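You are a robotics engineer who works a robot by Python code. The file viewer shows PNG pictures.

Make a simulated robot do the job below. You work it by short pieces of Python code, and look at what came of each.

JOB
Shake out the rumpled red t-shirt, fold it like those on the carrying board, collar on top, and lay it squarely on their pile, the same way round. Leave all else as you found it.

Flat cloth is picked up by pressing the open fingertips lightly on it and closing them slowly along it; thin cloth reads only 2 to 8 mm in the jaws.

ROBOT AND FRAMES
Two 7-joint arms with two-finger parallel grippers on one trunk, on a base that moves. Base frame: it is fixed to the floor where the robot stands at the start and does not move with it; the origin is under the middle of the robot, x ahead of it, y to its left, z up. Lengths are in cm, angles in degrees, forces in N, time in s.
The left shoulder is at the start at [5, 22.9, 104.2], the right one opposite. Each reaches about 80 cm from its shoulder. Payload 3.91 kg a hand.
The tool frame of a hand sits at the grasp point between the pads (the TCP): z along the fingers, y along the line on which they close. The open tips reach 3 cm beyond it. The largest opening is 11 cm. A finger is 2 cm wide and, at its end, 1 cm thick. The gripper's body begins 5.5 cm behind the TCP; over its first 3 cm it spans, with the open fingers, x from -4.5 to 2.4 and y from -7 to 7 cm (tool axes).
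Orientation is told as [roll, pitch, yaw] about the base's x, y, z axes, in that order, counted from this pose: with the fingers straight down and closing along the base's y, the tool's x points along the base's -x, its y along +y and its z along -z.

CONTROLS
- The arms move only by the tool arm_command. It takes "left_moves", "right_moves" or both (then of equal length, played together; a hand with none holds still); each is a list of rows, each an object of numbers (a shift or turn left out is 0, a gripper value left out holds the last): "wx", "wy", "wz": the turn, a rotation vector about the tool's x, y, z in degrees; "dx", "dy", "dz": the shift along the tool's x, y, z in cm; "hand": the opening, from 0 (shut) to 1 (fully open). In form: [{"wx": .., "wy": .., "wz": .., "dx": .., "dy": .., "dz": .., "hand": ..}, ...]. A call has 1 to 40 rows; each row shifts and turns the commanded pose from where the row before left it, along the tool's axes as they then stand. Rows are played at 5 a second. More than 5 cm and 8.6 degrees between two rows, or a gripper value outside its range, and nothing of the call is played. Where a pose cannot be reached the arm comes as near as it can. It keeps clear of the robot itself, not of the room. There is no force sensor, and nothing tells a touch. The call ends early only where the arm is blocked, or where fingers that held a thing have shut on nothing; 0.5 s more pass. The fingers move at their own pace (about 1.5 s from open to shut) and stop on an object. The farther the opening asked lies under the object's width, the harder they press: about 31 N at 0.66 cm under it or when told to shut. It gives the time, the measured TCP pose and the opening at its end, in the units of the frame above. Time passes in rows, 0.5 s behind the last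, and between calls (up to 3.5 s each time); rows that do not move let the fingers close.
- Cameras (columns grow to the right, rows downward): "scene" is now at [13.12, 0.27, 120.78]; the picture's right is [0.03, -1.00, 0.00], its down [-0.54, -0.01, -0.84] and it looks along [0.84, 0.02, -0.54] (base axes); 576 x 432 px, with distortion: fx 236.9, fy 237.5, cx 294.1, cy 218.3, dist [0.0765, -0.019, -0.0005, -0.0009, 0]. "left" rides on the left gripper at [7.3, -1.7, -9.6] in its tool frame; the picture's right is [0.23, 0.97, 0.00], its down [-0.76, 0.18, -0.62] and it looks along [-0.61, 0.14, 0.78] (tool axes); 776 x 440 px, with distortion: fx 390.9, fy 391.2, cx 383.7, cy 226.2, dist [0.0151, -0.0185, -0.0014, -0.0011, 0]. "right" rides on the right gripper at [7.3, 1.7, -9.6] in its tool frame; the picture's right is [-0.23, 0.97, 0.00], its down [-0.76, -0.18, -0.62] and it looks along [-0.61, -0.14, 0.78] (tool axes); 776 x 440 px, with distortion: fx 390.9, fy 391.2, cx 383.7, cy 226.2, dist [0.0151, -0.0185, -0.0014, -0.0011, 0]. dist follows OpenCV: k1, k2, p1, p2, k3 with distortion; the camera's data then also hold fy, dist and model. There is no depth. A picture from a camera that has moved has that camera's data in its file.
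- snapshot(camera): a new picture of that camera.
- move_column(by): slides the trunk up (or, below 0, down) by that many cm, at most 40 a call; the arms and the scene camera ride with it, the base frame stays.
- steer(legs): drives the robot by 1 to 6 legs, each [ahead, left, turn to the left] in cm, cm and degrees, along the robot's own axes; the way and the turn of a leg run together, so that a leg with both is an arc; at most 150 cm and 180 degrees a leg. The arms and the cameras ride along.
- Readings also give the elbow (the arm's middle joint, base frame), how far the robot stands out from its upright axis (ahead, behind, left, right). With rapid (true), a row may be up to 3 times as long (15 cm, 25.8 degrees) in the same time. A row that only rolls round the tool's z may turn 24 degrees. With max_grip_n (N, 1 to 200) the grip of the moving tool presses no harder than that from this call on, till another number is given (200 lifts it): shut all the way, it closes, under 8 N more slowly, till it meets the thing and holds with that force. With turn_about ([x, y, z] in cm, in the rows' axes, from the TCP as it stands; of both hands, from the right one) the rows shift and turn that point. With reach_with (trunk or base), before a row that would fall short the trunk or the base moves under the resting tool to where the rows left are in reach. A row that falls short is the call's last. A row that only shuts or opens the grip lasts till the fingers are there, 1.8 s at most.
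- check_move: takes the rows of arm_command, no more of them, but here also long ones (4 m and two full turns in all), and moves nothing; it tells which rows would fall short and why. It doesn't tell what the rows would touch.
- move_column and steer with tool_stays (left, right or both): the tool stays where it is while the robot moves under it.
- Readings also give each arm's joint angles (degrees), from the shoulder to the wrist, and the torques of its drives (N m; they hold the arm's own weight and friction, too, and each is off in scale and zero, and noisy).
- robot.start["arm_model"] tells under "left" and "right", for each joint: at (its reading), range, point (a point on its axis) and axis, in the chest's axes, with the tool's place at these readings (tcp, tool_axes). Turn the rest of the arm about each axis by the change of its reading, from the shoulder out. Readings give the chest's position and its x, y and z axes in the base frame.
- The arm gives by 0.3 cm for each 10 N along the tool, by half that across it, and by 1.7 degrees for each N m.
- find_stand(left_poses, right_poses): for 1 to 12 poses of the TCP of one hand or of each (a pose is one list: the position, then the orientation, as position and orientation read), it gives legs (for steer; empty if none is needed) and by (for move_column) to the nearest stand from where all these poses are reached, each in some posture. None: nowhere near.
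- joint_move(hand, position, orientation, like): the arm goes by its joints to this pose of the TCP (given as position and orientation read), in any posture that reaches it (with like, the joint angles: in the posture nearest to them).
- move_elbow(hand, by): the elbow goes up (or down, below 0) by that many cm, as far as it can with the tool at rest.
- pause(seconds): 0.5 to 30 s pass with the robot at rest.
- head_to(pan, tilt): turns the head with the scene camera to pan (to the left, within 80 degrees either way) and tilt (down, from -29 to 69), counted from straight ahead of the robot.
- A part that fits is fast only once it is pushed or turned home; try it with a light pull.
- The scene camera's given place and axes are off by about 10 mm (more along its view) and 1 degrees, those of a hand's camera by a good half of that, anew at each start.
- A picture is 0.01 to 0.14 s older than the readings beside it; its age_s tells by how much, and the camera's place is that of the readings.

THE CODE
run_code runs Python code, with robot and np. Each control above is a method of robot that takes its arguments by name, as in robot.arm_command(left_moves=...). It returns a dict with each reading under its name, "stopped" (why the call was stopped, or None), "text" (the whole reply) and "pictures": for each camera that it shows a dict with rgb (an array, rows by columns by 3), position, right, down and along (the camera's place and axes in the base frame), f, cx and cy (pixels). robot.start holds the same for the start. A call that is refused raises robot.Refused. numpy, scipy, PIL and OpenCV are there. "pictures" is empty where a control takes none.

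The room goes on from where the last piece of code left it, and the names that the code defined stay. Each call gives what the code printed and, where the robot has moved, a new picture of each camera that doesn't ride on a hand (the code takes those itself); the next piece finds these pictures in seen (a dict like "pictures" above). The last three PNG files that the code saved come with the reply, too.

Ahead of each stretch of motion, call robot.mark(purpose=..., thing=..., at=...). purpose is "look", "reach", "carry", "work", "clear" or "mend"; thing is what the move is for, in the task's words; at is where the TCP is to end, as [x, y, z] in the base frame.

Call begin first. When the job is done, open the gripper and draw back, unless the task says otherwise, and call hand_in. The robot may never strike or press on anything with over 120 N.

Request:
begin()

```text
The code runs in /workdir/runs/start0.
time_s: 0.0
left_position: [47.0, 33.31, 103.88]
left_orientation: [0.1, 0.0, -0.3]
left_finger_gap: 11.01
left_joint angles: [132.3, 52.6, -117.1, 86.7, -66.1, 99.4, -150.3]
left_joint torques: [14.15, -6.17, 7.76, -4.58, -0.04, 0.05, 0.1]
left_elbow: [20.59, 46.4, 117.2]
right_position: [40.44, -10.22, 105.55]
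right_orientation: [-0.2, 0.4, -0.1]
right_finger_gap: 11.01
right_joint angles: [123.9, 30.7, -95.3, 98.3, -59.1, 98.1, -111.5]
right_joint torques: [13.43, -0.91, 5.26, -3.06, 0.02, -0.16, -0.03]
right_elbow: [28.1, -37.0, 119.5]
trunk travel left (down, up): [-26.2, 24.1]
robot x, y, heading: [0.15, -0.23, 0.1]
stands out: [51.0, 30.0, 54.0, 43.0]
chest position: [0.01, 0.0, 104.2]
chest axes: [[1.0, 0.0, 0.0], [0.0, 1.0, 0.0], [0.0, 0.0, 1.0]]
head pan, tilt: [1.6, 32.7]
at 0 s; pictures: scene
```

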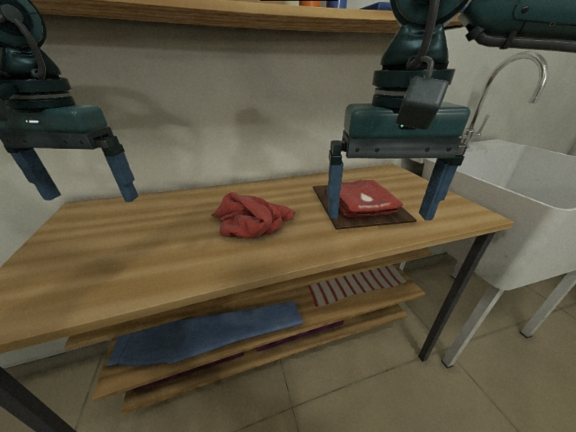

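```python
import numpy as np, cv2, os
from PIL import Image
print(robot.start.keys())
print(robot.start['arm_model'])
def save(name, rgb, s=1, crop=None):
    im = rgb
    if crop is not None:
        x0,y0,x1,y1=crop; im=im[y0:y1,x0:x1]
    if s!=1: im=cv2.resize(im,None,fx=s,fy=s,interpolation=cv2.INTER_CUBIC)
    Image.fromarray(im).save(name)
P={}
for c in ['scene','left','right']:
    r=robot.snapshot(camera=c)
    P[c]=r['pictures'][c]
    print(c,{k:v for k,v in P[c].items() if k!='rgb'})
save('s.png',P['scene']['rgb'],2.5)
save('l.png',P['left']['rgb'],1.5)
save('r.png',P['right']['rgb'],1.5)
print(r['text'])
```

```text
dict_keys(['stopped', 'text', 'time_s', 'left_position', 'left_orientation', 'left_finger_gap', 'left_joint angles', 'left_joint torques', 'left_elbow', 'right_position', 'right_orientation', 'right_finger_gap', 'right_joint angles', 'right_joint torques', 'right_elbow', 'trunk travel left (down, up)', 'robot x, y, heading', 'stands out', 'chest position', 'chest axes', 'head pan, tilt', 'pictures', 'arm_model'])
{'left': {'at': [132.34, 52.6, -117.09, 86.67, -66.14, 99.4, -150.32], 'range': [[-66.0, 170.0], [-23.0, 147.0], [-147.0, 147.0], [2.0, 144.0], [-164.0, 164.0], [-115.0, 115.0], [-172.0, 172.0]], 'point': [[5.0, 16.46, 0.0], [5.0, 22.9, 0.0], [9.18, 30.29, 3.8], [20.58, 46.45, 12.96], [29.58, 43.35, 15.33], [47.0, 33.28, 18.66], [47.01, 33.29, 13.16]], 'axis': [[0.0, -1.0, 0.0], [-0.6735, 0.0, 0.7392], [-0.449, -0.7944, -0.4091], [0.3321, 0.2766, -0.9018], [-0.8542, 0.4937, -0.1632], [0.5002, 0.8659, 0.0013], [-0.0006, -0.0011, 1.0]], 'slides': [False, False, False, False, False, False, False], 'tcp': [47.01, 33.3, -0.34], 'tool_axes': [[-1.0, 0.0057, -0.0006], [0.0057, 1.0, 0.0011], [0.0006, 0.0011, -1.0]]}, 'right': {'at': [123.86, 30.7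, -95.27, 98.35, -59.14, 98.13, -111.45], 'range': [[-66.0, 170.0], [-23.0, 147.0], [-147.0, 147.0], [2.0, 144.0], [-164.0, 164.0], [-115.0, 115.0], [-172.0, 172.0]], 'point': [[5.0, -16.46, 0.0], [5.0, -22.9, 0.0], [11.64, -27.65, 4.46], [28.08, -37.01, 15.27], [33.13, -28.93, 17.57], [40.57, -10.14, 20.33], [40.53, -10.16, 14.83]], 'axis': [[0.0, -1.0, 0.0], [0.5571, 0.0, -0.8304], [0.7141, -0.5105, 0.4791], [-0.5158, 0.079, 0.853], [0.3646, 0.9213, 0.1352], [-0.9301, 0.3674, 0.0049], [-0.0069, -0.004, -1.0]], 'slides': [False, False, False, False, False, False, False], 'tcp': [40.44, -10.21, 1.33], 'tool_axes': [[-1.0, 0.0018, 0.0069], [0.0017, 1.0, -0.004], [-0.0069, -0.004, -1.0]]}}
scene {'position': array([ 13.12,   0.27, 120.78]), 'right': array([ 0.0271, -0.9996,  0.    ]), 'down': array([-0.5396, -0.0146, -0.8418]), 'along': array([ 0.8415,  0.0228, -0.5398]), 'f': 236.9, 'cx': 294.1, 'cy': 218.3, 'fy': 237.5, 'dist': array([ 0.0765, -0.019 , -0.0005, -0.0009,  0.    ]), 'model': 'radial', 'age_s': 0.024}
left {'position': array([ 39.8 ,  31.74, 113.48]), 'right': array([-2.224e-01,  9.749e-01,  8.000e-04]), 'down': array([0.7626, 0.1734, 0.6232]), 'along': array([ 0.6076,  0.1392, -0.7821]), 'f': 390.9, 'cx': 383.7, 'cy': 226.2, 'fy': 391.2, 'dist': array([ 0.0151, -0.0185, -0.0014, -0.0011,  0.    ]), 'model': 'radial', 'age_s': 0.018}
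right {'position': array([ 33.41,  -8.33, 115.15]), 'right': array([ 0.2282,  0.9736, -0.0058]), 'down': array([ 0.766 , -0.1759,  0.6184]), 'along': array([ 0.601 , -0.1456, -0.7859]), 'f': 390.9, 'cx': 383.7, 'cy': 226.2, 'fy': 391.2, 'dist': array([ 0.0151, -0.0185, -0.0014, -0.0011,  0.    ]), 'model': 'radial', 'age_s': 0.051}
taken
at 0 s; pictures: s.png, l.png, r.png
```

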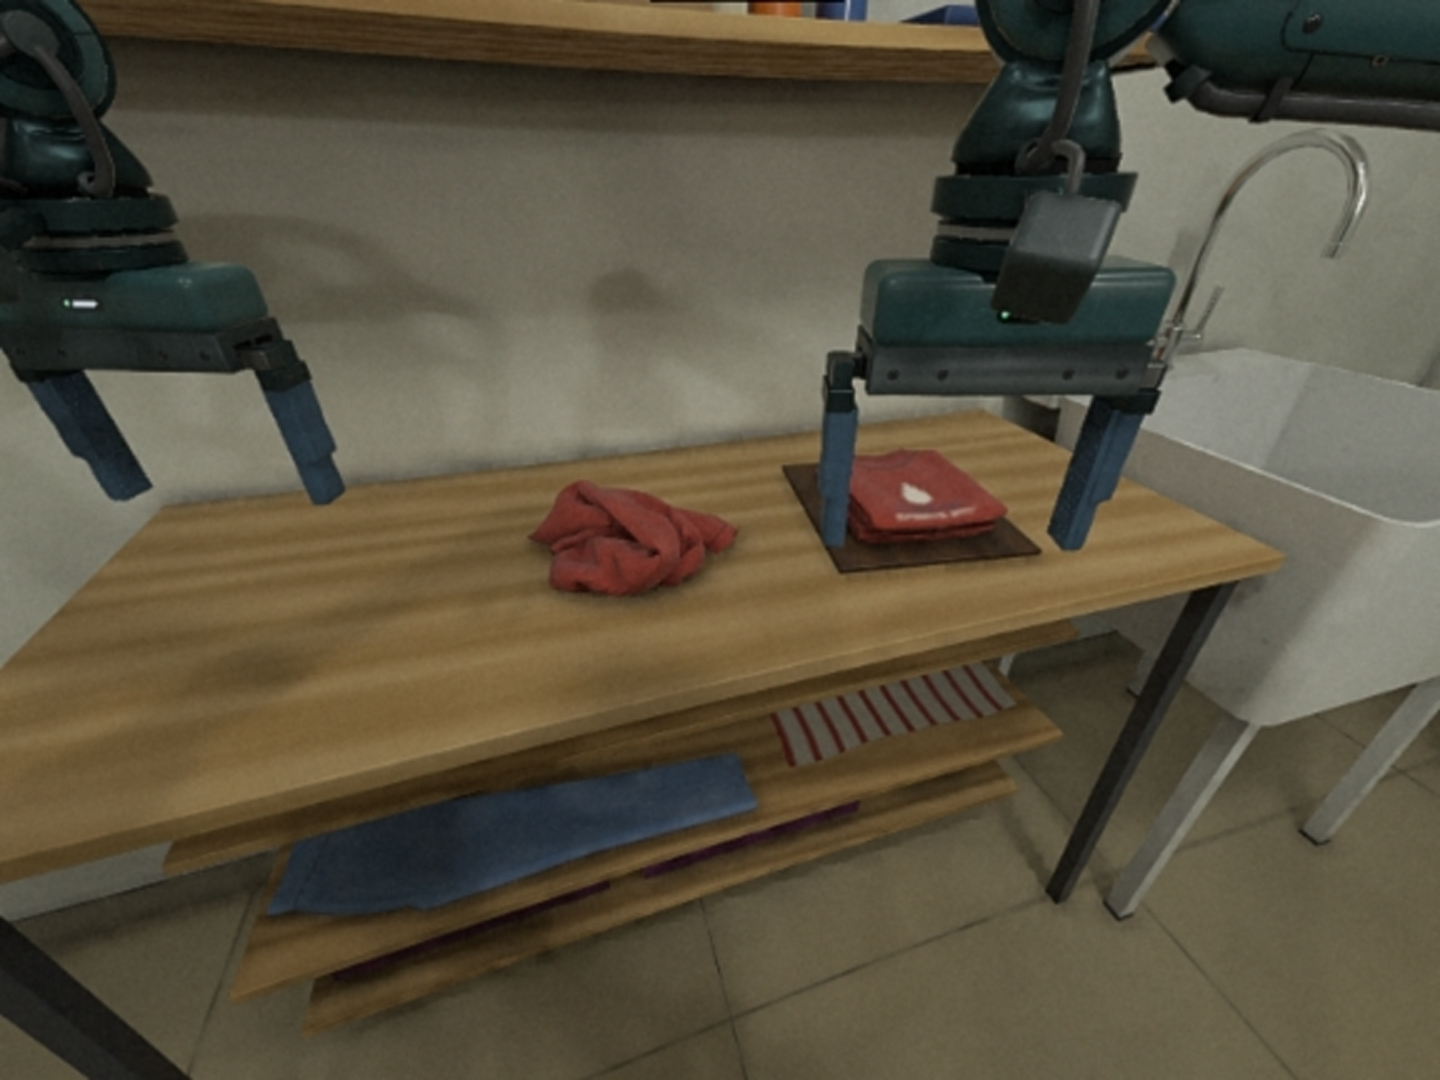

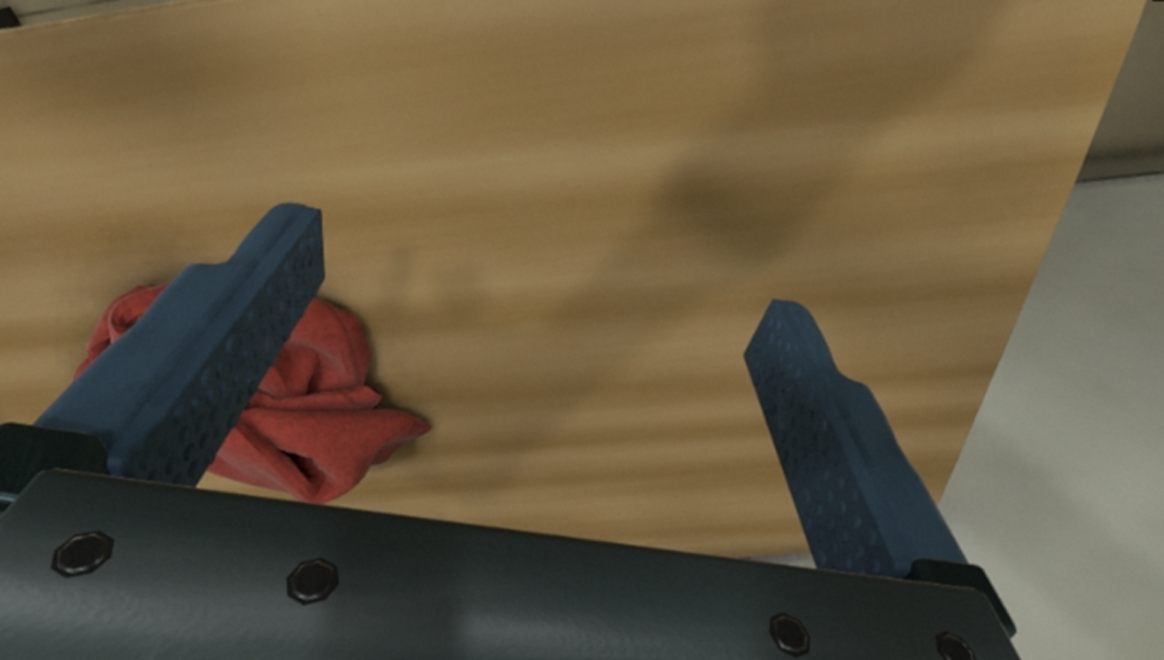

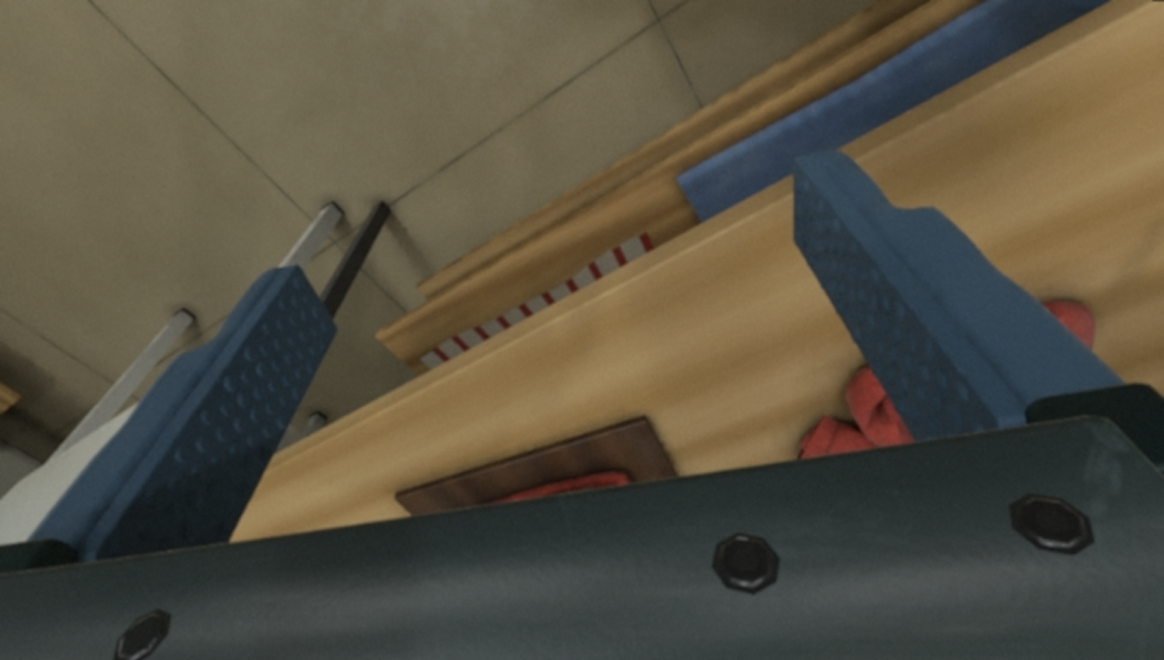

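```python
def K(p): return np.array([[p['f'],0,p['cx']],[0,p.get('fy',p['f']),p['cy']],[0,0,1.]])
def ray(p,u,v):
    n=cv2.undistortPoints(np.array([[[u,v]]],float),K(p),np.array(p['dist'],float))[0,0]
    d=n[0]*np.array(p['right'])+n[1]*np.array(p['down'])+np.array(p['along'])
    return np.array(p['position'],float),d/np.linalg.norm(d)
def onz(p,u,v,z):
    o,d=ray(p,u,v); return o+d*(z-o[2])/d[2]
def proj(p,X):
    X=np.atleast_2d(np.array(X,float))-np.array(p['position'])
    R=np.array([p['right'],p['down'],p['along']])
    c=X@R.T
    uv,_=cv2.projectPoints(c.reshape(-1,1,3),np.zeros(3),np.zeros(3),K(p),np.array(p['dist'],float))
    return uv.reshape(-1,2)
def tri(obs):
    A=np.zeros((3,3));b=np.zeros(3);rs=[]
    for p,u,v in obs:
        o,d=ray(p,u,v);M=np.eye(3)-np.outer(d,d);A+=M;b+=M@o;rs.append((o,M))
    X=np.linalg.solve(A,b)
    return X.round(2),[round(float(np.linalg.norm(M@(X-o))),2) for o,M in rs]
S,L,R_=P['scene'],P['left'],P['right']
def sc(u,v,s): return ((u+.5)/s-.5,(v+.5)/s-.5)
print('board FL',tri([(S,*sc(840,571,2.5)),(R_,*sc(645,417,1.5))]))
print('board FR',tri([(S,*sc(1040,551,2.5)),(R_,*sc(396,494,1.5))]))
print('shirt left tip',tri([(S,*sc(529,537,2.5)),(L,*sc(431,427,1.5))]))
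print('leg foot',tri([(S,*sc(1057,900,2.5)),(R_,*sc(383,204,1.5))]))
for z in [70,74,78]:
    print(z,[onz(S,*sc(u,v,2.5),z).round(1) for u,v in [(1283,555),(980,410),(163,507),(0,865),(0,665)]])
    print('  L',[onz(L,*sc(u,v,1.5),z).round(1) for u,v in [(0,32),(230,0),(1148,0),(942,500),(800,552),(720,558)]])
    print('  R',[onz(R_,*sc(u,v,1.5),z).round(1) for u,v in [(270,468),(795,190),(1150,3)]])
save('c.png',S['rgb'],6,(290,160,440,250))
save('d.png',S['rgb'],6,(190,170,320,260))
```

```text
board FL (array([ 67.79, -10.39,  82.32]), [0.55, 0.55])
board FR (array([ 68.3 , -31.31,  85.47]), [0.34, 0.34])
shirt left tip (array([76.51, 28.15, 80.98]), [0.09, 0.09])
leg foot (array([ 75.69, -58.74,   3.46]), [0.68, 0.68])
70 [array([ 92.1, -78.9,  70. ]), array([154.8, -54.9,  70. ]), array([101.8,  98.5,  70. ]), array([41.7, 62.1, 70. ]), array([64.8, 86.1, 70. ])]
  L [array([56.5, -4.1, 70. ]), array([51.2, 11.5, 70. ]), array([37.6, 69.8, 70. ]), array([88. , 88.4, 70. ]), array([102.2,  76.7,  70. ]), array([106. ,  66.8,  70. ])]
  R [array([ 78.7, -56.4,  70. ]), array([56.9,  4.2, 70. ]), array([48.5, 27.9, 70. ])]
74 [array([ 85.9, -72.7,  74. ]), array([143.7, -50.6,  74. ]), array([94.8, 90.7, 74. ]), array([39.4, 57.2, 74. ]), array([60.7, 79.3, 74. ])]
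  L [array([55. , -0.8, 74. ]), array([50.2, 13.3, 74. ]), array([37.8, 66.3, 74. ]), array([83.6, 83.1, 74. ]), array([96.5, 72.5, 74. ]), array([99.9, 63.6, 74. ])]
  R [array([ 74.7, -52.1,  74. ]), array([54.8,  3.1, 74. ]), array([47.2, 24.7, 74. ])]
78 [array([ 79.6, -66.4,  78. ]), array([132.5, -46.2,  78. ]), array([87.8, 83. , 78. ]), array([37.2, 52.4, 78. ]), array([56.6, 72.6, 78. ])]
  L [array([53.4,  2.5, 78. ]), array([49.1, 15.2, 78. ]), array([38. , 62.8, 78. ]), array([79.1, 77.9, 78. ]), array([90.8, 68.4, 78. ]), array([93.8, 60.4, 78. ])]
  R [array([ 70.7, -47.9,  78. ]), array([52.7,  2. , 78. ]), array([45.8, 21.5, 78. ])]
at 0 s; pictures: c.png, d.png
```

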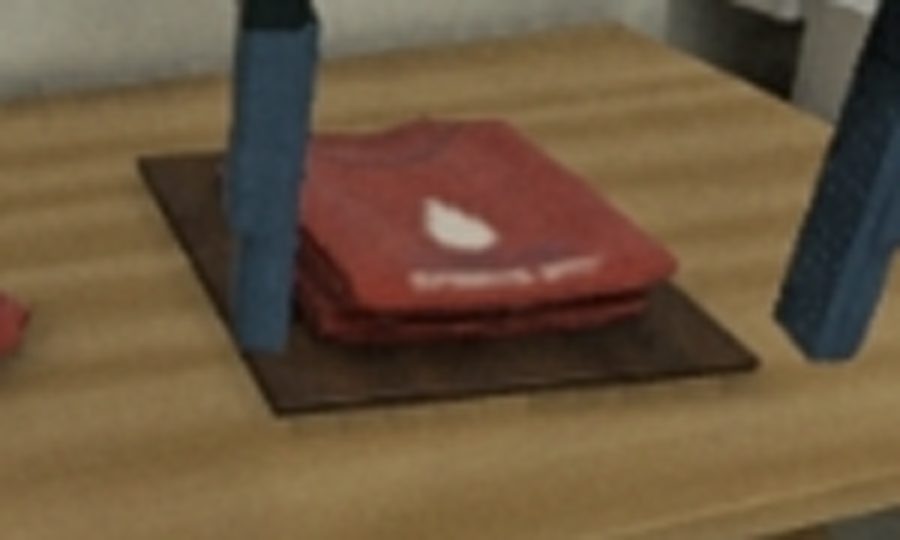

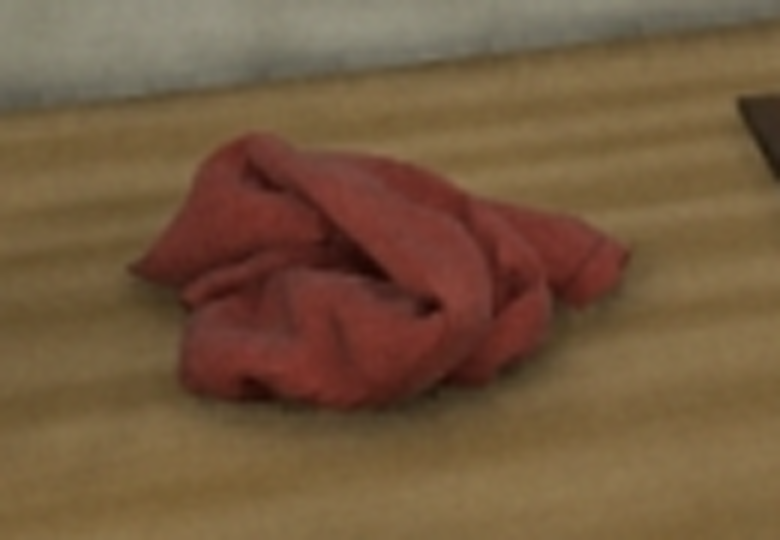

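```python
def bird(p,z,xr,yr,res=0.2,grid=10):
    # up=+x, left=+y
    xs=np.arange(xr[1],xr[0],-res); ys=np.arange(yr[1],yr[0],-res)
    X,Y=np.meshgrid(xs,ys,indexing='ij')
    pts=np.stack([X.ravel(),Y.ravel(),np.full(X.size,z)],1)
    c=(pts-np.array(p['position']))@np.array([p['right'],p['down'],p['along']]).T
    x=c[:,0]/c[:,2];y=c[:,1]/c[:,2];r2=x*x+y*y;k1,k2,p1,p2,k3=p['dist']
    f=1+k1*r2+k2*r2*r2
    u=(x*f+2*p1*x*y+p2*(r2+2*x*x))*p['f']+p['cx'];v=(y*f+p1*(r2+2*y*y)+2*p2*x*y)*p['fy']+p['cy']
    bad=(c[:,2]<=0)|(r2>3.2);u[bad]=-1;v[bad]=-1
    im=cv2.remap(p['rgb'],u.reshape(X.shape).astype('f4'),v.reshape(X.shape).astype('f4'),cv2.INTER_CUBIC).copy()
    if grid:
        ov=im.copy()
        for gx in np.arange(np.ceil(xr[0]/grid)*grid,xr[1],grid):
            r=int(round((xr[1]-gx)/res));cv2.line(ov,(0,r),(im.shape[1],r),(255,255,255),1)
        for gy in np.arange(np.ceil(yr[0]/grid)*grid,yr[1],grid):
            cc=int(round((yr[1]-gy)/res));cv2.line(ov,(cc,0),(cc,im.shape[0]),(255,255,255),1)
        im=cv2.addWeighted(im,.75,ov,.25,0)
        for gx in np.arange(np.ceil(xr[0]/grid)*grid,xr[1],grid):
            r=int(round((xr[1]-gx)/res));cv2.putText(im,'%d'%gx,(2,r-2),0,.45,(255,255,0),1)
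        for gy in np.arange(np.ceil(yr[0]/grid)*grid,yr[1],grid):
            cc=int(round((yr[1]-gy)/res));cv2.putText(im,'%d'%gy,(cc+2,12),0,.45,(0,255,255),1)
    return im
save('b1.png',bird(S,81,(20,140),(-80,100),0.15))
save('b2.png',bird(L,81,(20,140),(-80,100),0.15))
save('b3.png',bird(R_,81,(20,140),(-80,100),0.15))
```

```text
at 0 s; pictures: b1.png, b2.png, b3.png
```

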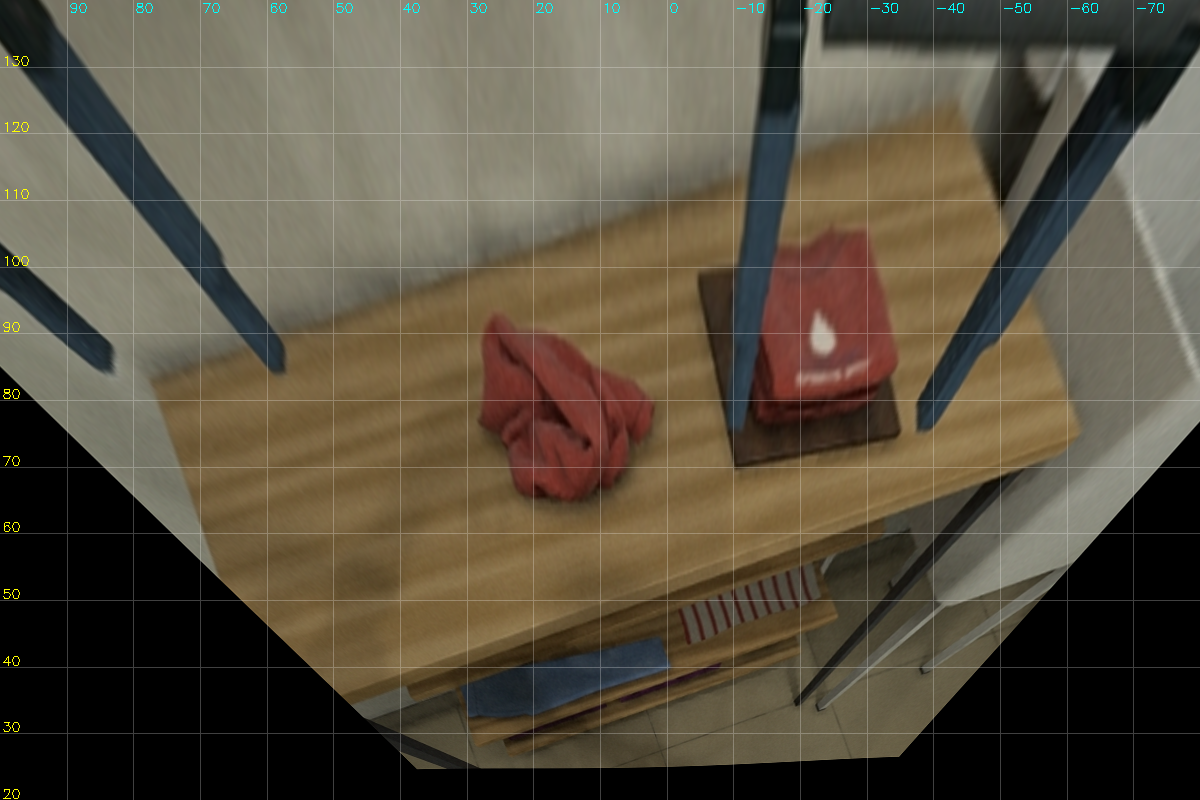

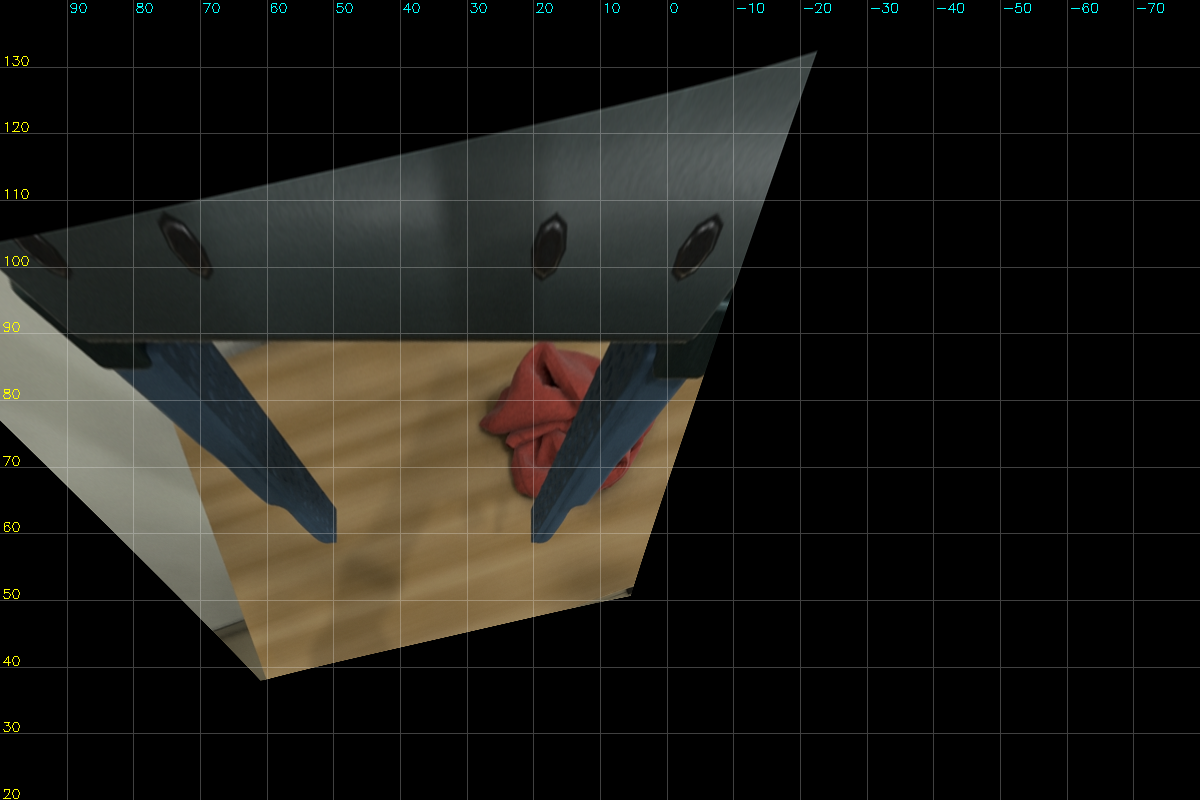

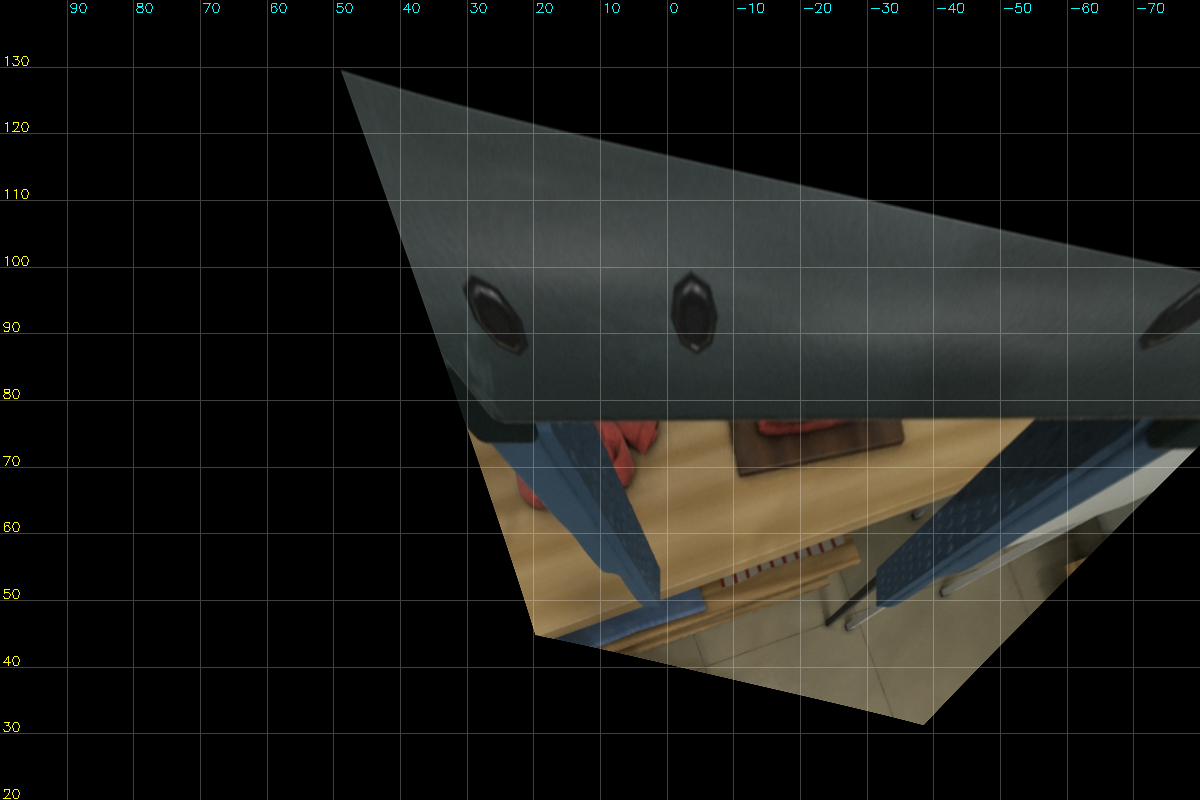

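```python
th=np.radians(18.5)
U=np.array([np.cos(th),np.sin(th),0]);W=np.array([-np.sin(th),np.cos(th),0]);Z=np.array([0,0,1.])
def T(X): X=np.array(X,float); return np.array([X@U,X@W,X[2]])
def B(t): return t[0]*U+t[1]*W+t[2]*Z
for n,a,b in [('shelf mid',(1061,734),(376,333)),('shelf low',(1017,790),(418,288)),('jeans',(757,808),(677,178)),('leg',(1057,900),(383,204))]:
    X,e=tri([(S,*sc(*a,2.5)),(R_,*sc(*b,1.5))]);print(n,X,T(X).round(1),e)
def onu(p,u,v,u0):
    o,d=ray(p,u,v); return T(o+d*(u0-o@U)/(d@U)).round(1)
for px in [(300,48),(600,70),(900,82),(300,28),(600,42),(900,52),(300,0),(600,14),(900,27)]:
    print(px,[onu(S,*sc(*px,2.5),u0) for u0 in (78,85,103)])
save('c.png',np.clip(S['rgb'].astype(float)*1.6,0,255).astype('u1'),3,(20,0,500,90))
```

```text
shelf mid [ 80.41 -50.89  42.93] [ 60.1 -73.8  42.9] [0.69, 0.69]
shelf low [ 89.35 -53.85  15.99] [ 67.6 -79.4  16. ] [0.74, 0.74]
jeans [68.54 -2.02 37.69] [ 64.4 -23.7  37.7] [0.65, 0.65]
leg [ 75.69 -58.74   3.46] [ 53.1 -79.7   3.5] [0.68, 0.68]
(300, 48) [array([ 78. ,   9.6, 126.5]), array([ 85. ,  11. , 127.2]), array([103. ,  14.8, 128.7])]
(600, 70) [array([ 78. , -12. , 126.4]), array([ 85. , -12.9, 127. ]), array([103. , -15.1, 128.5])]
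(900, 82) [array([ 78. , -40.2, 126.2]), array([ 85. , -44.1, 126.8]), array([103. , -54.1, 128.3])]
(300, 28) [array([ 78. ,   9.2, 127.7]), array([ 85. ,  10.6, 128.4]), array([103. ,  14.2, 130.3])]
(600, 42) [array([ 78. , -12.2, 128.1]), array([ 85. , -13.1, 128.9]), array([103. , -15.4, 130.9])]
(900, 52) [array([ 78. , -39.8, 128.3]), array([ 85. , -43.7, 129.1]), array([103. , -53.5, 131.2])]
(300, 0) [array([ 78. ,   8.6, 129.2]), array([ 85. ,  10. , 130.1]), array([103. ,  13.4, 132.4])]
(600, 14) [array([ 78. , -12.5, 129.7]), array([ 85. , -13.4, 130.7]), array([103. , -15.7, 133.2])]
(900, 27) [array([ 78. , -39.5, 130. ]), array([ 85. , -43.3, 131. ]), array([103. , -53.1, 133.5])]
at 0 s; pictures: c.png
```

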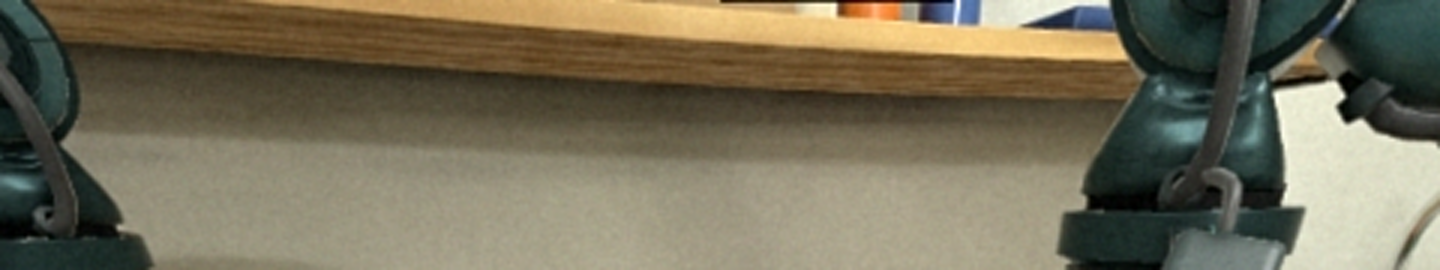

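```python
robot.mark(purpose='look',thing='table and floor ahead',at=[47,33.3,103.9])
r=robot.head_to(pan=0,tilt=62)
print(r['text'])
S2=robot.snapshot(camera='scene')['pictures']['scene']
print({k:v for k,v in S2.items() if k!='rgb'})
save('s.png',S2['rgb'],2)
```

```text
time_s: 1.3
left_position: [47.0, 33.31, 103.88]
left_orientation: [0.1, 0.0, -0.3]
left_finger_gap: 11.01
left_joint angles: [132.3, 52.6, -117.1, 86.7, -66.1, 99.4, -150.3]
left_joint torques: [14.23, -5.83, 7.78, -4.41, -0.04, 0.05, 0.05]
left_elbow: [20.59, 46.4, 117.2]
right_position: [40.44, -10.22, 105.55]
right_orientation: [-0.2, 0.4, -0.1]
right_finger_gap: 11.01
right_joint angles: [123.9, 30.7, -95.3, 98.3, -59.1, 98.1, -111.5]
right_joint torques: [13.11, -1.35, 4.96, -3.27, 0.06, -0.14, -0.05]
right_elbow: [28.1, -37.0, 119.5]
trunk travel left (down, up): [-26.2, 24.1]
robot x, y, heading: [0.15, -0.23, 0.1]
stands out: [51.0, 30.0, 54.0, 43.0]
chest position: [0.01, 0.0, 104.2]
chest axes: [[1.0, 0.0, 0.0], [0.0, 1.0, 0.0], [0.0, 0.0, 1.0]]
head pan, tilt: [0.1, 61.8]
{'position': array([1.0100e+01, 1.0000e-02, 1.1627e+02]), 'right': array([ 0.0017, -1.    ,  0.    ]), 'down': array([-0.8817, -0.0015, -0.4718]), 'along': array([ 4.718e-01,  8.000e-04, -8.817e-01]), 'f': 236.9, 'cx': 294.1, 'cy': 218.3, 'fy': 237.5, 'dist': array([ 0.0765, -0.019 , -0.0005, -0.0009,  0.    ]), 'model': 'radial', 'age_s': 0.03}
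at 1 s; pictures: scene, s.png
```

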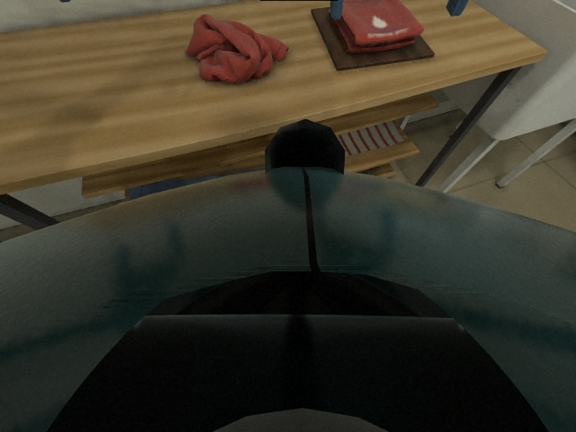

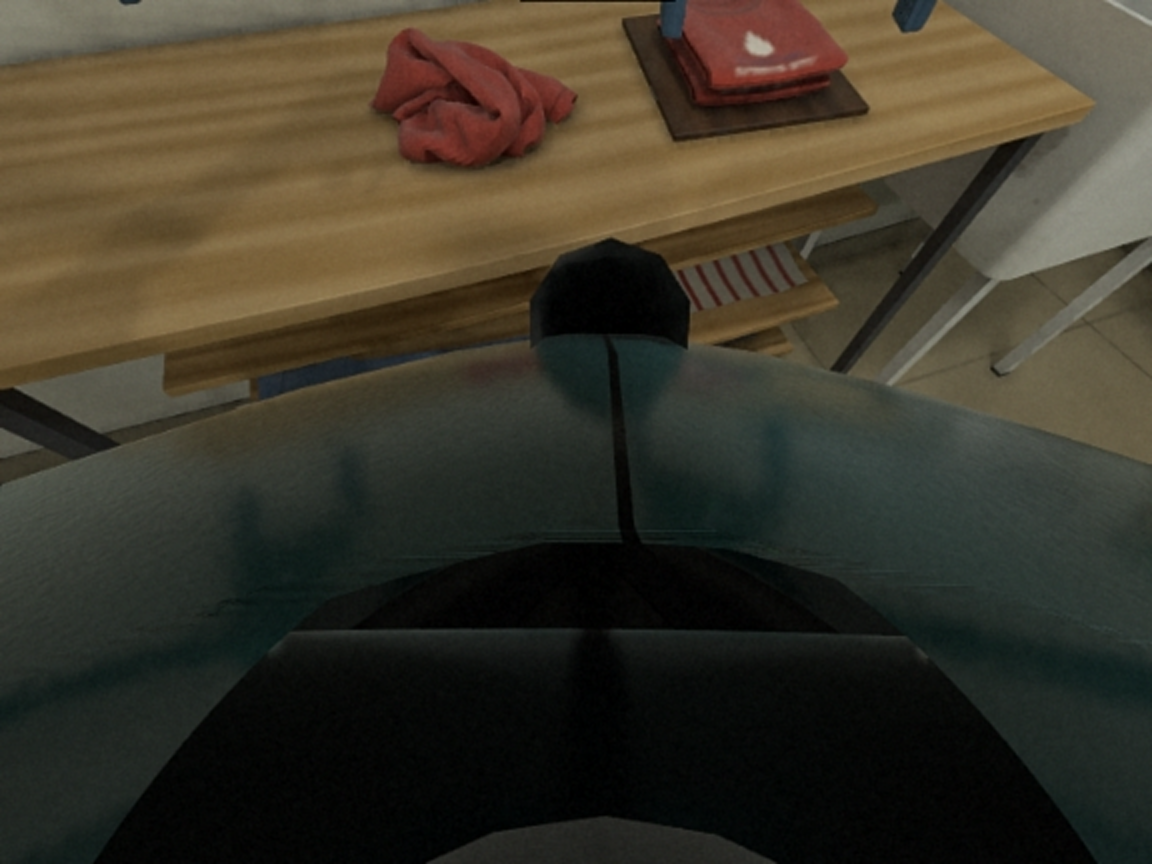

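```python
from scipy.spatial.transform import Rotation as Rot, Slerp
ST={}
def upd(r):
    for k,v in r.items():
        if k not in('pictures','text'): ST[k]=v
    return r
R0=np.diag([-1.,1,-1])
def RB(o): return Rot.from_euler('xyz',o,degrees=True).as_matrix()@R0
def status():
    for h in('left','right'):
        Rm=MT().T@RB(ST[h+'_orientation'])
        print(h,'T',T(ST[h+'_position']).round(1),'rpyT',Rot.from_matrix(Rm@R0).as_euler('xyz',degrees=True).round(0),'gap',ST[h+'_finger_gap'],'q',np.round(ST[h+'_joint angles']).astype(int).tolist(),'elb',T(ST[h+'_elbow']).round(0))
    print('t',ST['time_s'],'stopped',ST['stopped'],'base',ST['robot x, y, heading'],'chest',T(ST['chest position']).round(1),'out',ST['stands out'])
def MT(): return np.stack([U,W,Z],1)
def snap(c): return robot.snapshot(camera=c)['pictures'][c]
robot.mark(purpose='reach',thing='rumpled red t-shirt',at=[53,56,116])
upd(robot.head_to(pan=0,tilt=40))
upd(robot.steer(legs=[[20.0,6.6,18.6]]))
upd(robot.move_column(by=12))
status()
S3=snap('scene');L3=snap('left');R3=snap('right')
save('s.png',S3['rgb'],2.5);save('l.png',L3['rgb'],1.5);save('r.png',R3['rgb'],1.5)
```

```text
left T [ 67.9  36.4 115.7] rpyT [ 0.  0. -1.] gap 11.01 q [132, 53, -117, 87, -66, 99, -150] elb [ 42.  50. 129.]
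right T [ 61.2  -7.1 117.4] rpyT [-0.  0. -0.] gap 11.01 q [124, 31, -95, 98, -59, 98, -111] elb [ 49. -34. 131.]
t 6.6 stopped None base [18.32, 9.58, 17.9] chest [ 20.8   3.3 116.3] out [51.0, 30.0, 54.0, 43.0]
at 7 s; pictures: scene, s.png, l.png, r.png
```

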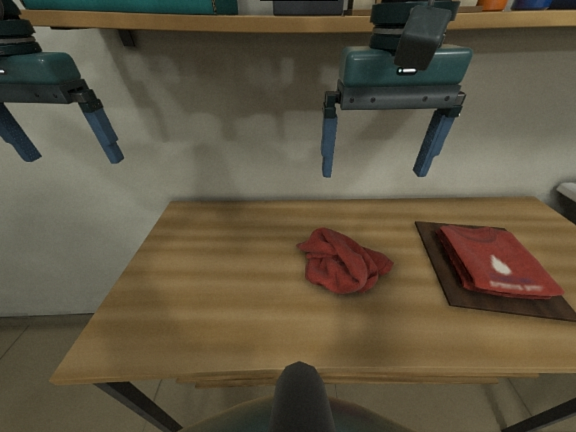

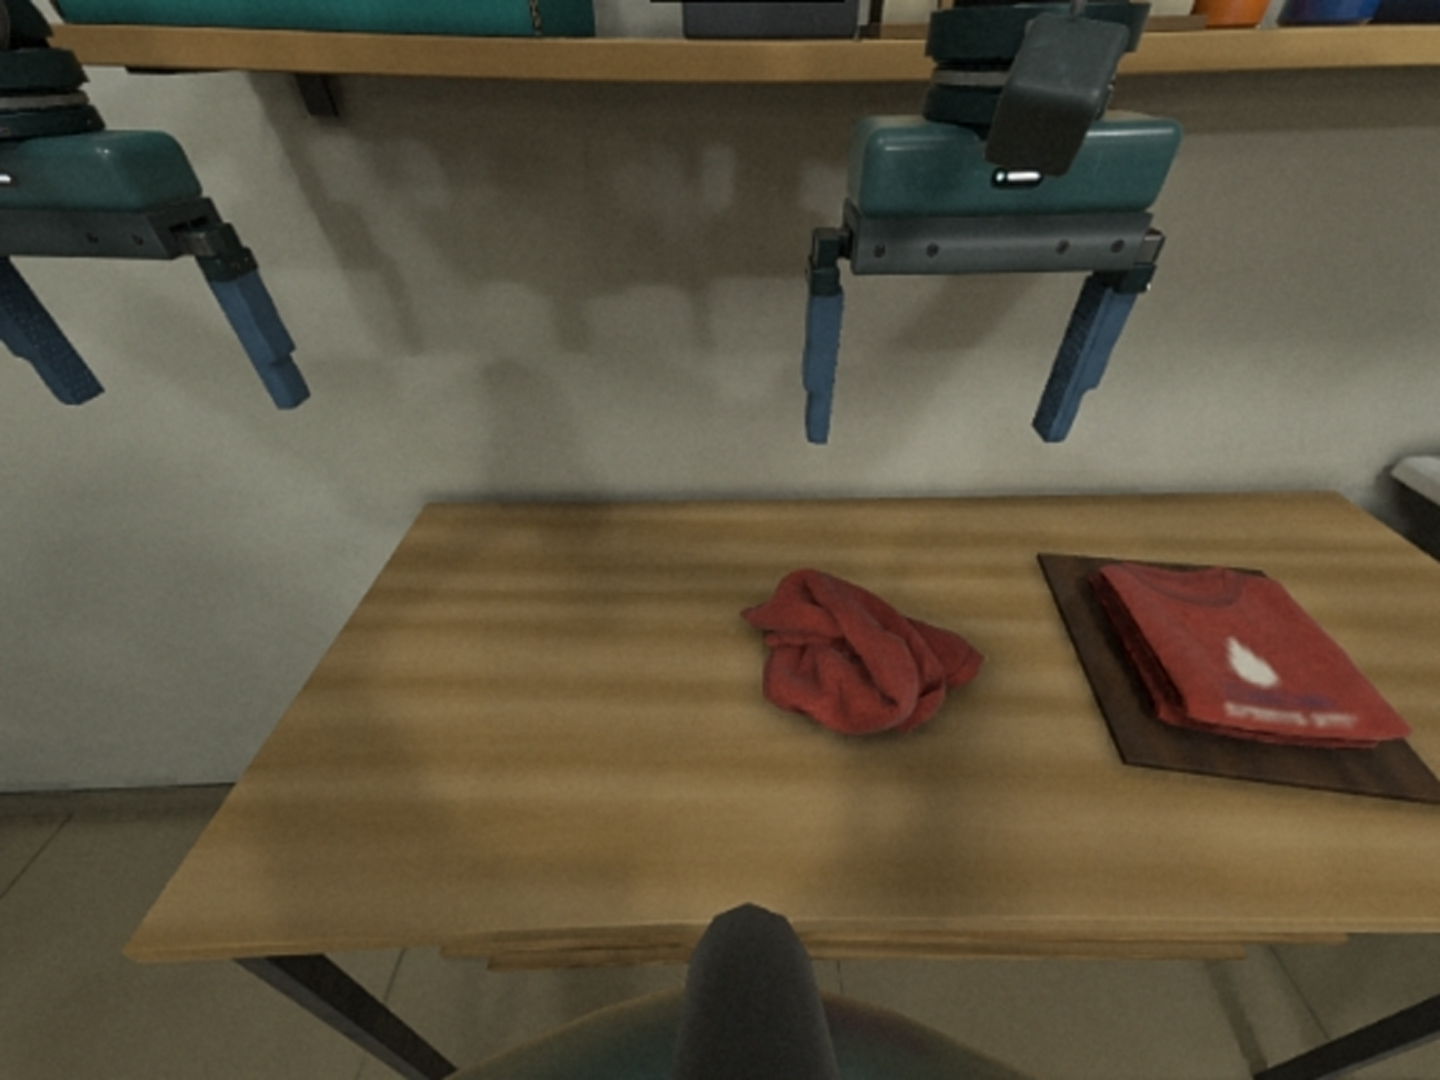

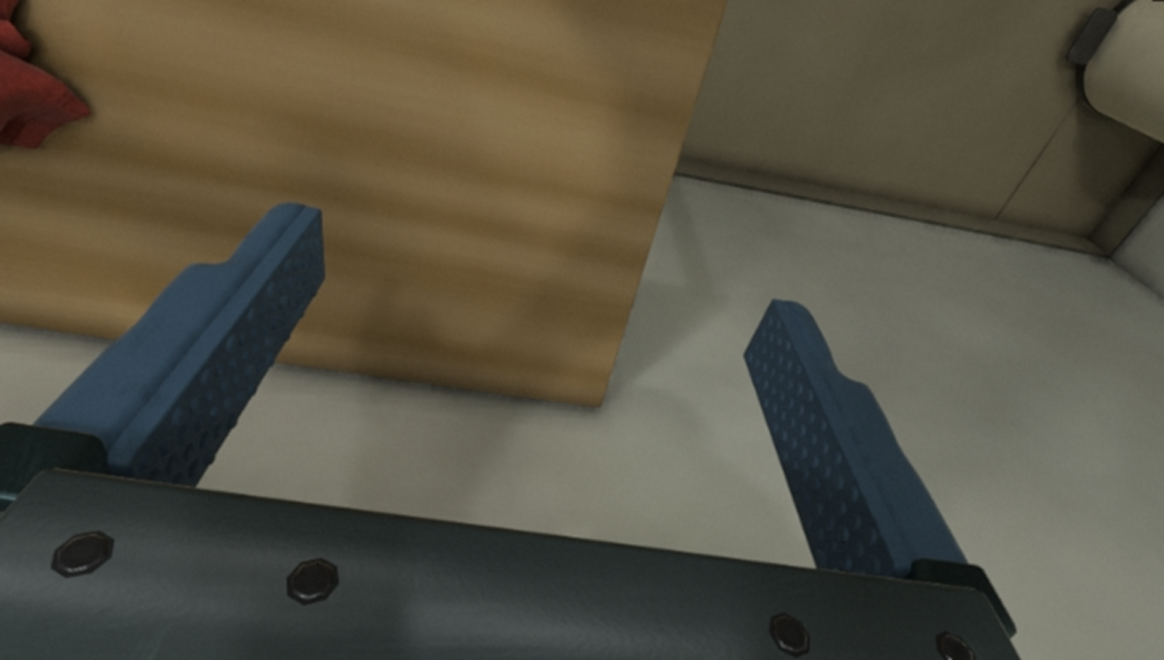

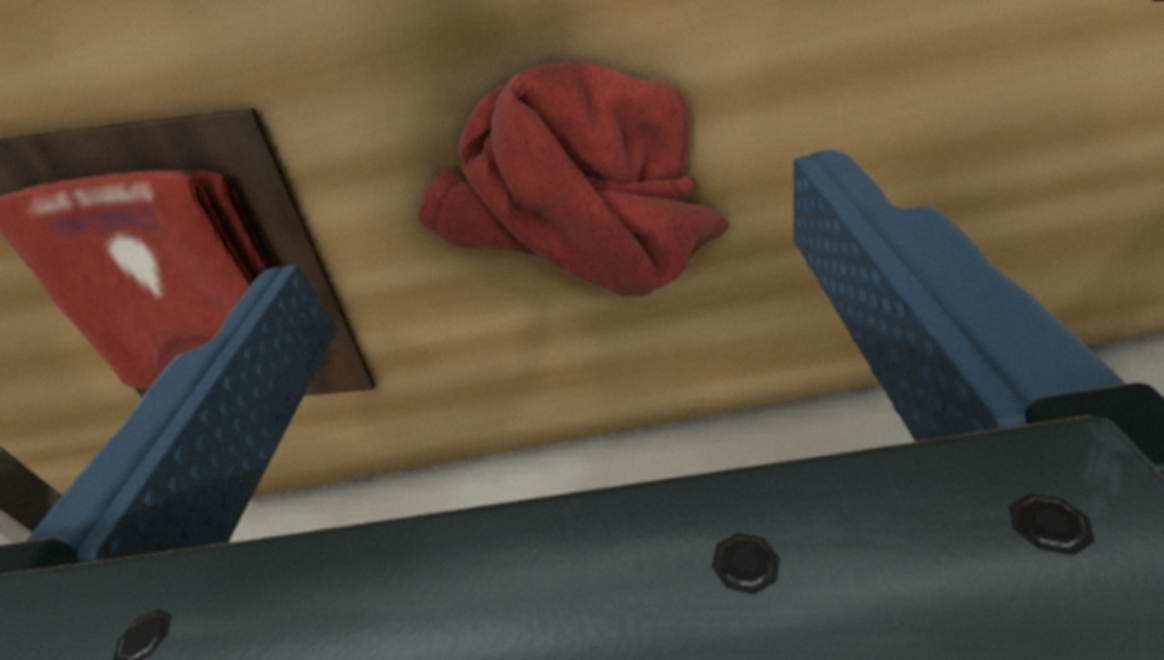

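```python
from scipy.optimize import least_squares
obs=[('tBL',S,'s',163,507,2.5),('tBL',S3,'s',427,503,2.5),('tBL',L3,'l',601,406,1.5),
('tBR',S,'s',980,410,2.5),('tBR',S3,'s',1338,491,2.5),
('tFR',S,'s',1283,555,2.5),('tFR',S2,'s',1096,101,2),('tFL',S3,'s',124,948,2.5),
('bFL',S,'s',840,571,2.5),('bFL',R_,'r',645,417,1.5),('bFL',S2,'s',674,138,2),('bFL',S3,'s',1124,762,2.5),('bFL',R3,'r',255,109,1.5),
('bFR',S,'s',1040,551,2.5),('bFR',R_,'r',396,494,1.5),('bFR',S2,'s',868,111,2),
('bBL',S,'s',782,466,2.5),('bBL',S2,'s',622,18,2),('bBL',S3,'s',1037,554,2.5),('bBL',R3,'r',374,387,1.5),
('tip',S,'s',529,537,2.5),('tip',L,'l',431,427,1.5),('tip',S2,'s',371,104,2),('tip',S3,'s',740,614,2.5),('tip',L3,'l',92,112,1.5),('tip',R3,'r',728,226,1.5),
('drop',S,'s',902,483,2.5),('drop',S3,'s',1232,637,2.5),('drop',R3,'r',159,297,1.5)]
def corr(p,c):
    q=dict(p);A=np.array([p['right'],p['down'],p['along']]).T
    uu,_,vv=np.linalg.svd(A);A=uu@vv
    q['position']=np.array(p['position'])+A@c[:3]
    A2=A@Rot.from_rotvec(np.radians(c[3:])).as_matrix()
    q['right'],q['down'],q['along']=A2.T
    return q
names=sorted(set(o[0] for o in obs))
X0={n:onz(*[(o[1],*sc(*o[3:])) for o in obs if o[0]==n][0],81) for n in names}
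def tips(pos,ori,gap):
    Rm=RB(ori);return [np.array(pos)+Rm@np.array([0,s*(gap/2+.45),3]) for s in(1,-1)]
s0=robot.start
fo=[]
for p,st,pl,pr,s in[(S,s0,[(128,492),(327,496)],[(834,541),(1066,543)],2.5),(S3,dict(ST),[(82,398),(292,402)],[(817,440),(1051,435)],2.5)]:
    for h,px in(('left',pl),('right',pr)):
        for X,uv in zip(tips(st[h+'_position'],st[h+'_orientation'],11.0),px): fo.append((p,X,sc(*uv,s)))
def res(x):
    C={'s':x[:6],'l':x[6:12],'r':x[12:18]};zt=x[18];Xs=dict(zip(names,x[19:].reshape(-1,3)))
    r=[]
    for n,p,c,u,v,s in obs: r+=list((proj(corr(p,C[c]),Xs[n])[0]-sc(u,v,s))/1.0)
    for p,X,uv in fo: r+=list((proj(corr(p,C['s']),X)[0]-uv)/3.)
    r+=list(x[:3]/.8)+list(x[3:6]/.8)+list(x[6:9]/.5)+list(x[9:12]/.5)+list(x[12:15]/.5)+list(x[15:18]/.5)
    for n in names:
        if n[0]=='t' and n!='tip': r.append((Xs[n][2]-zt)/.05)
        if n[0]=='b': r.append((Xs[n][2]-zt-.5)/.15)
    return np.array(r)
x0=np.r_[np.zeros(18),81,np.concatenate([X0[n] for n in names])]
so=least_squares(res,x0,loss='soft_l1');x=so.x
CC={'scene':x[:6],'left':x[6:12],'right':x[12:18]}
print({k:v.round(2) for k,v in CC.items()},'zt',x[18]);print(np.round(so.fun,1))
for n,X in zip(names,x[19:].reshape(-1,3)): print(n,T(X).round(1))
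```

```text
{'scene': array([ 0.07,  1.15,  0.68,  0.23, -0.03, -0.25]), 'left': array([ 0.32, -0.36, -0.22,  0.54, -0.1 ,  0.09]), 'right': array([ 0.3 ,  0.11,  1.17, -0.19,  0.61,  0.01])} zt 79.41677405988385
[-0.2 -0.3 -0.4  0.2 -0.3  0.   1.4 -0.5 -0.6  0.3  0.2 -0.4 -0.1  0.2
 -0.  -0.  -0.   0.3  0.2  0.   0.4 -0.2 -0.  -0.  -0.  -0.  -0.1  0.6
 -0.  -0.  -0.  -0.5  0.2  0.3  0.4  0.2  0.2  0.1  0.4  0.2 -0.3  0.5
  0.6  0.  -0.6 -0.   0.5 -0.2 -0.2 -0.2 -0.5  0.2  1.2 -0.4 -0.3 -0.2
  0.1 -0.2  0.5  0.3  0.   0.4 -0.1 -0.  -0.5  0.2  0.2 -0.1 -0.1  0.1
 -0.  -0.3 -0.7  0.2  0.1  1.4  0.9  0.3 -0.  -0.3  0.6 -0.7 -0.4  1.1
 -0.2  0.2  0.6  0.2  2.3 -0.4  1.2  0.   0.2 -0.1 -0.1 -0.   0.   0.
  0. ]
bBL [ 92.1 -35.8  80. ]
bFL [ 63.3 -32.1  79.9]
bFR [ 60.2 -56.9  79.9]
drop [ 74.9 -46.6  83.9]
tBL [103.6  47.5  79.4]
tBR [106.7 -82.8  79.4]
tFL [49.5 46.5 79.4]
tFR [ 52.6 -84.1  79.4]
tip [81.6  2.4 79.7]
at 7 s; pictures: none, as the robot has not moved
```

```python
th=np.radians(17.2)
U=np.array([np.cos(th),np.sin(th),0]);W=np.array([-np.sin(th),np.cos(th),0])
ZT=79.5
def toT(p,cam):
    q=corr(p,CC[cam]);M=MT()
    for k in('position','right','down','along'): q[k]=M.T@q[k]
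    q['raw']=p;q['cam']=cam
    return q
def snap(c,n=1):
    ps=[robot.snapshot(camera=c)['pictures'][c] for i in range(n)]
    p=dict(ps[-1])
    if n>1: p['rgb']=np.mean([q['rgb'] for q in ps],0).round().astype('u1')
    return toT(p,c)
def gam(im,g=.75): return (255*(im/255.)**g).astype('u1')
for n,X in zip(names,x[19:].reshape(-1,3)): print(n,T(X).round(1))
S4=snap('scene',6);R4=snap('right',6);S0=toT(S,'scene')
save('a.png',gam(S4['rgb']),7,(405,210,576,330))
save('b.png',gam(R4['rgb'])[::-1,::-1],5,(776-500,440-215,776-260,440-25))
save('c.png',gam(R4['rgb'])[::-1,::-1],4,(776-270,440-290,776,440-50))
print(S4['position'])
```

```text
bBL [ 92.9 -33.7  80. ]
bFL [ 64.  -30.7  79.9]
bFR [ 61.5 -55.5  79.9]
drop [ 75.9 -44.9  83.9]
tBL [102.5  49.8  79.4]
tBR [108.6 -80.4  79.4]
tFL [48.4 47.6 79.4]
tFR [ 54.5 -82.9  79.4]
tip [81.5  4.3 79.7]
[ 33.05426818   3.95808089 130.2369999 ]
at 7 s; pictures: a.png, b.png, c.png
```

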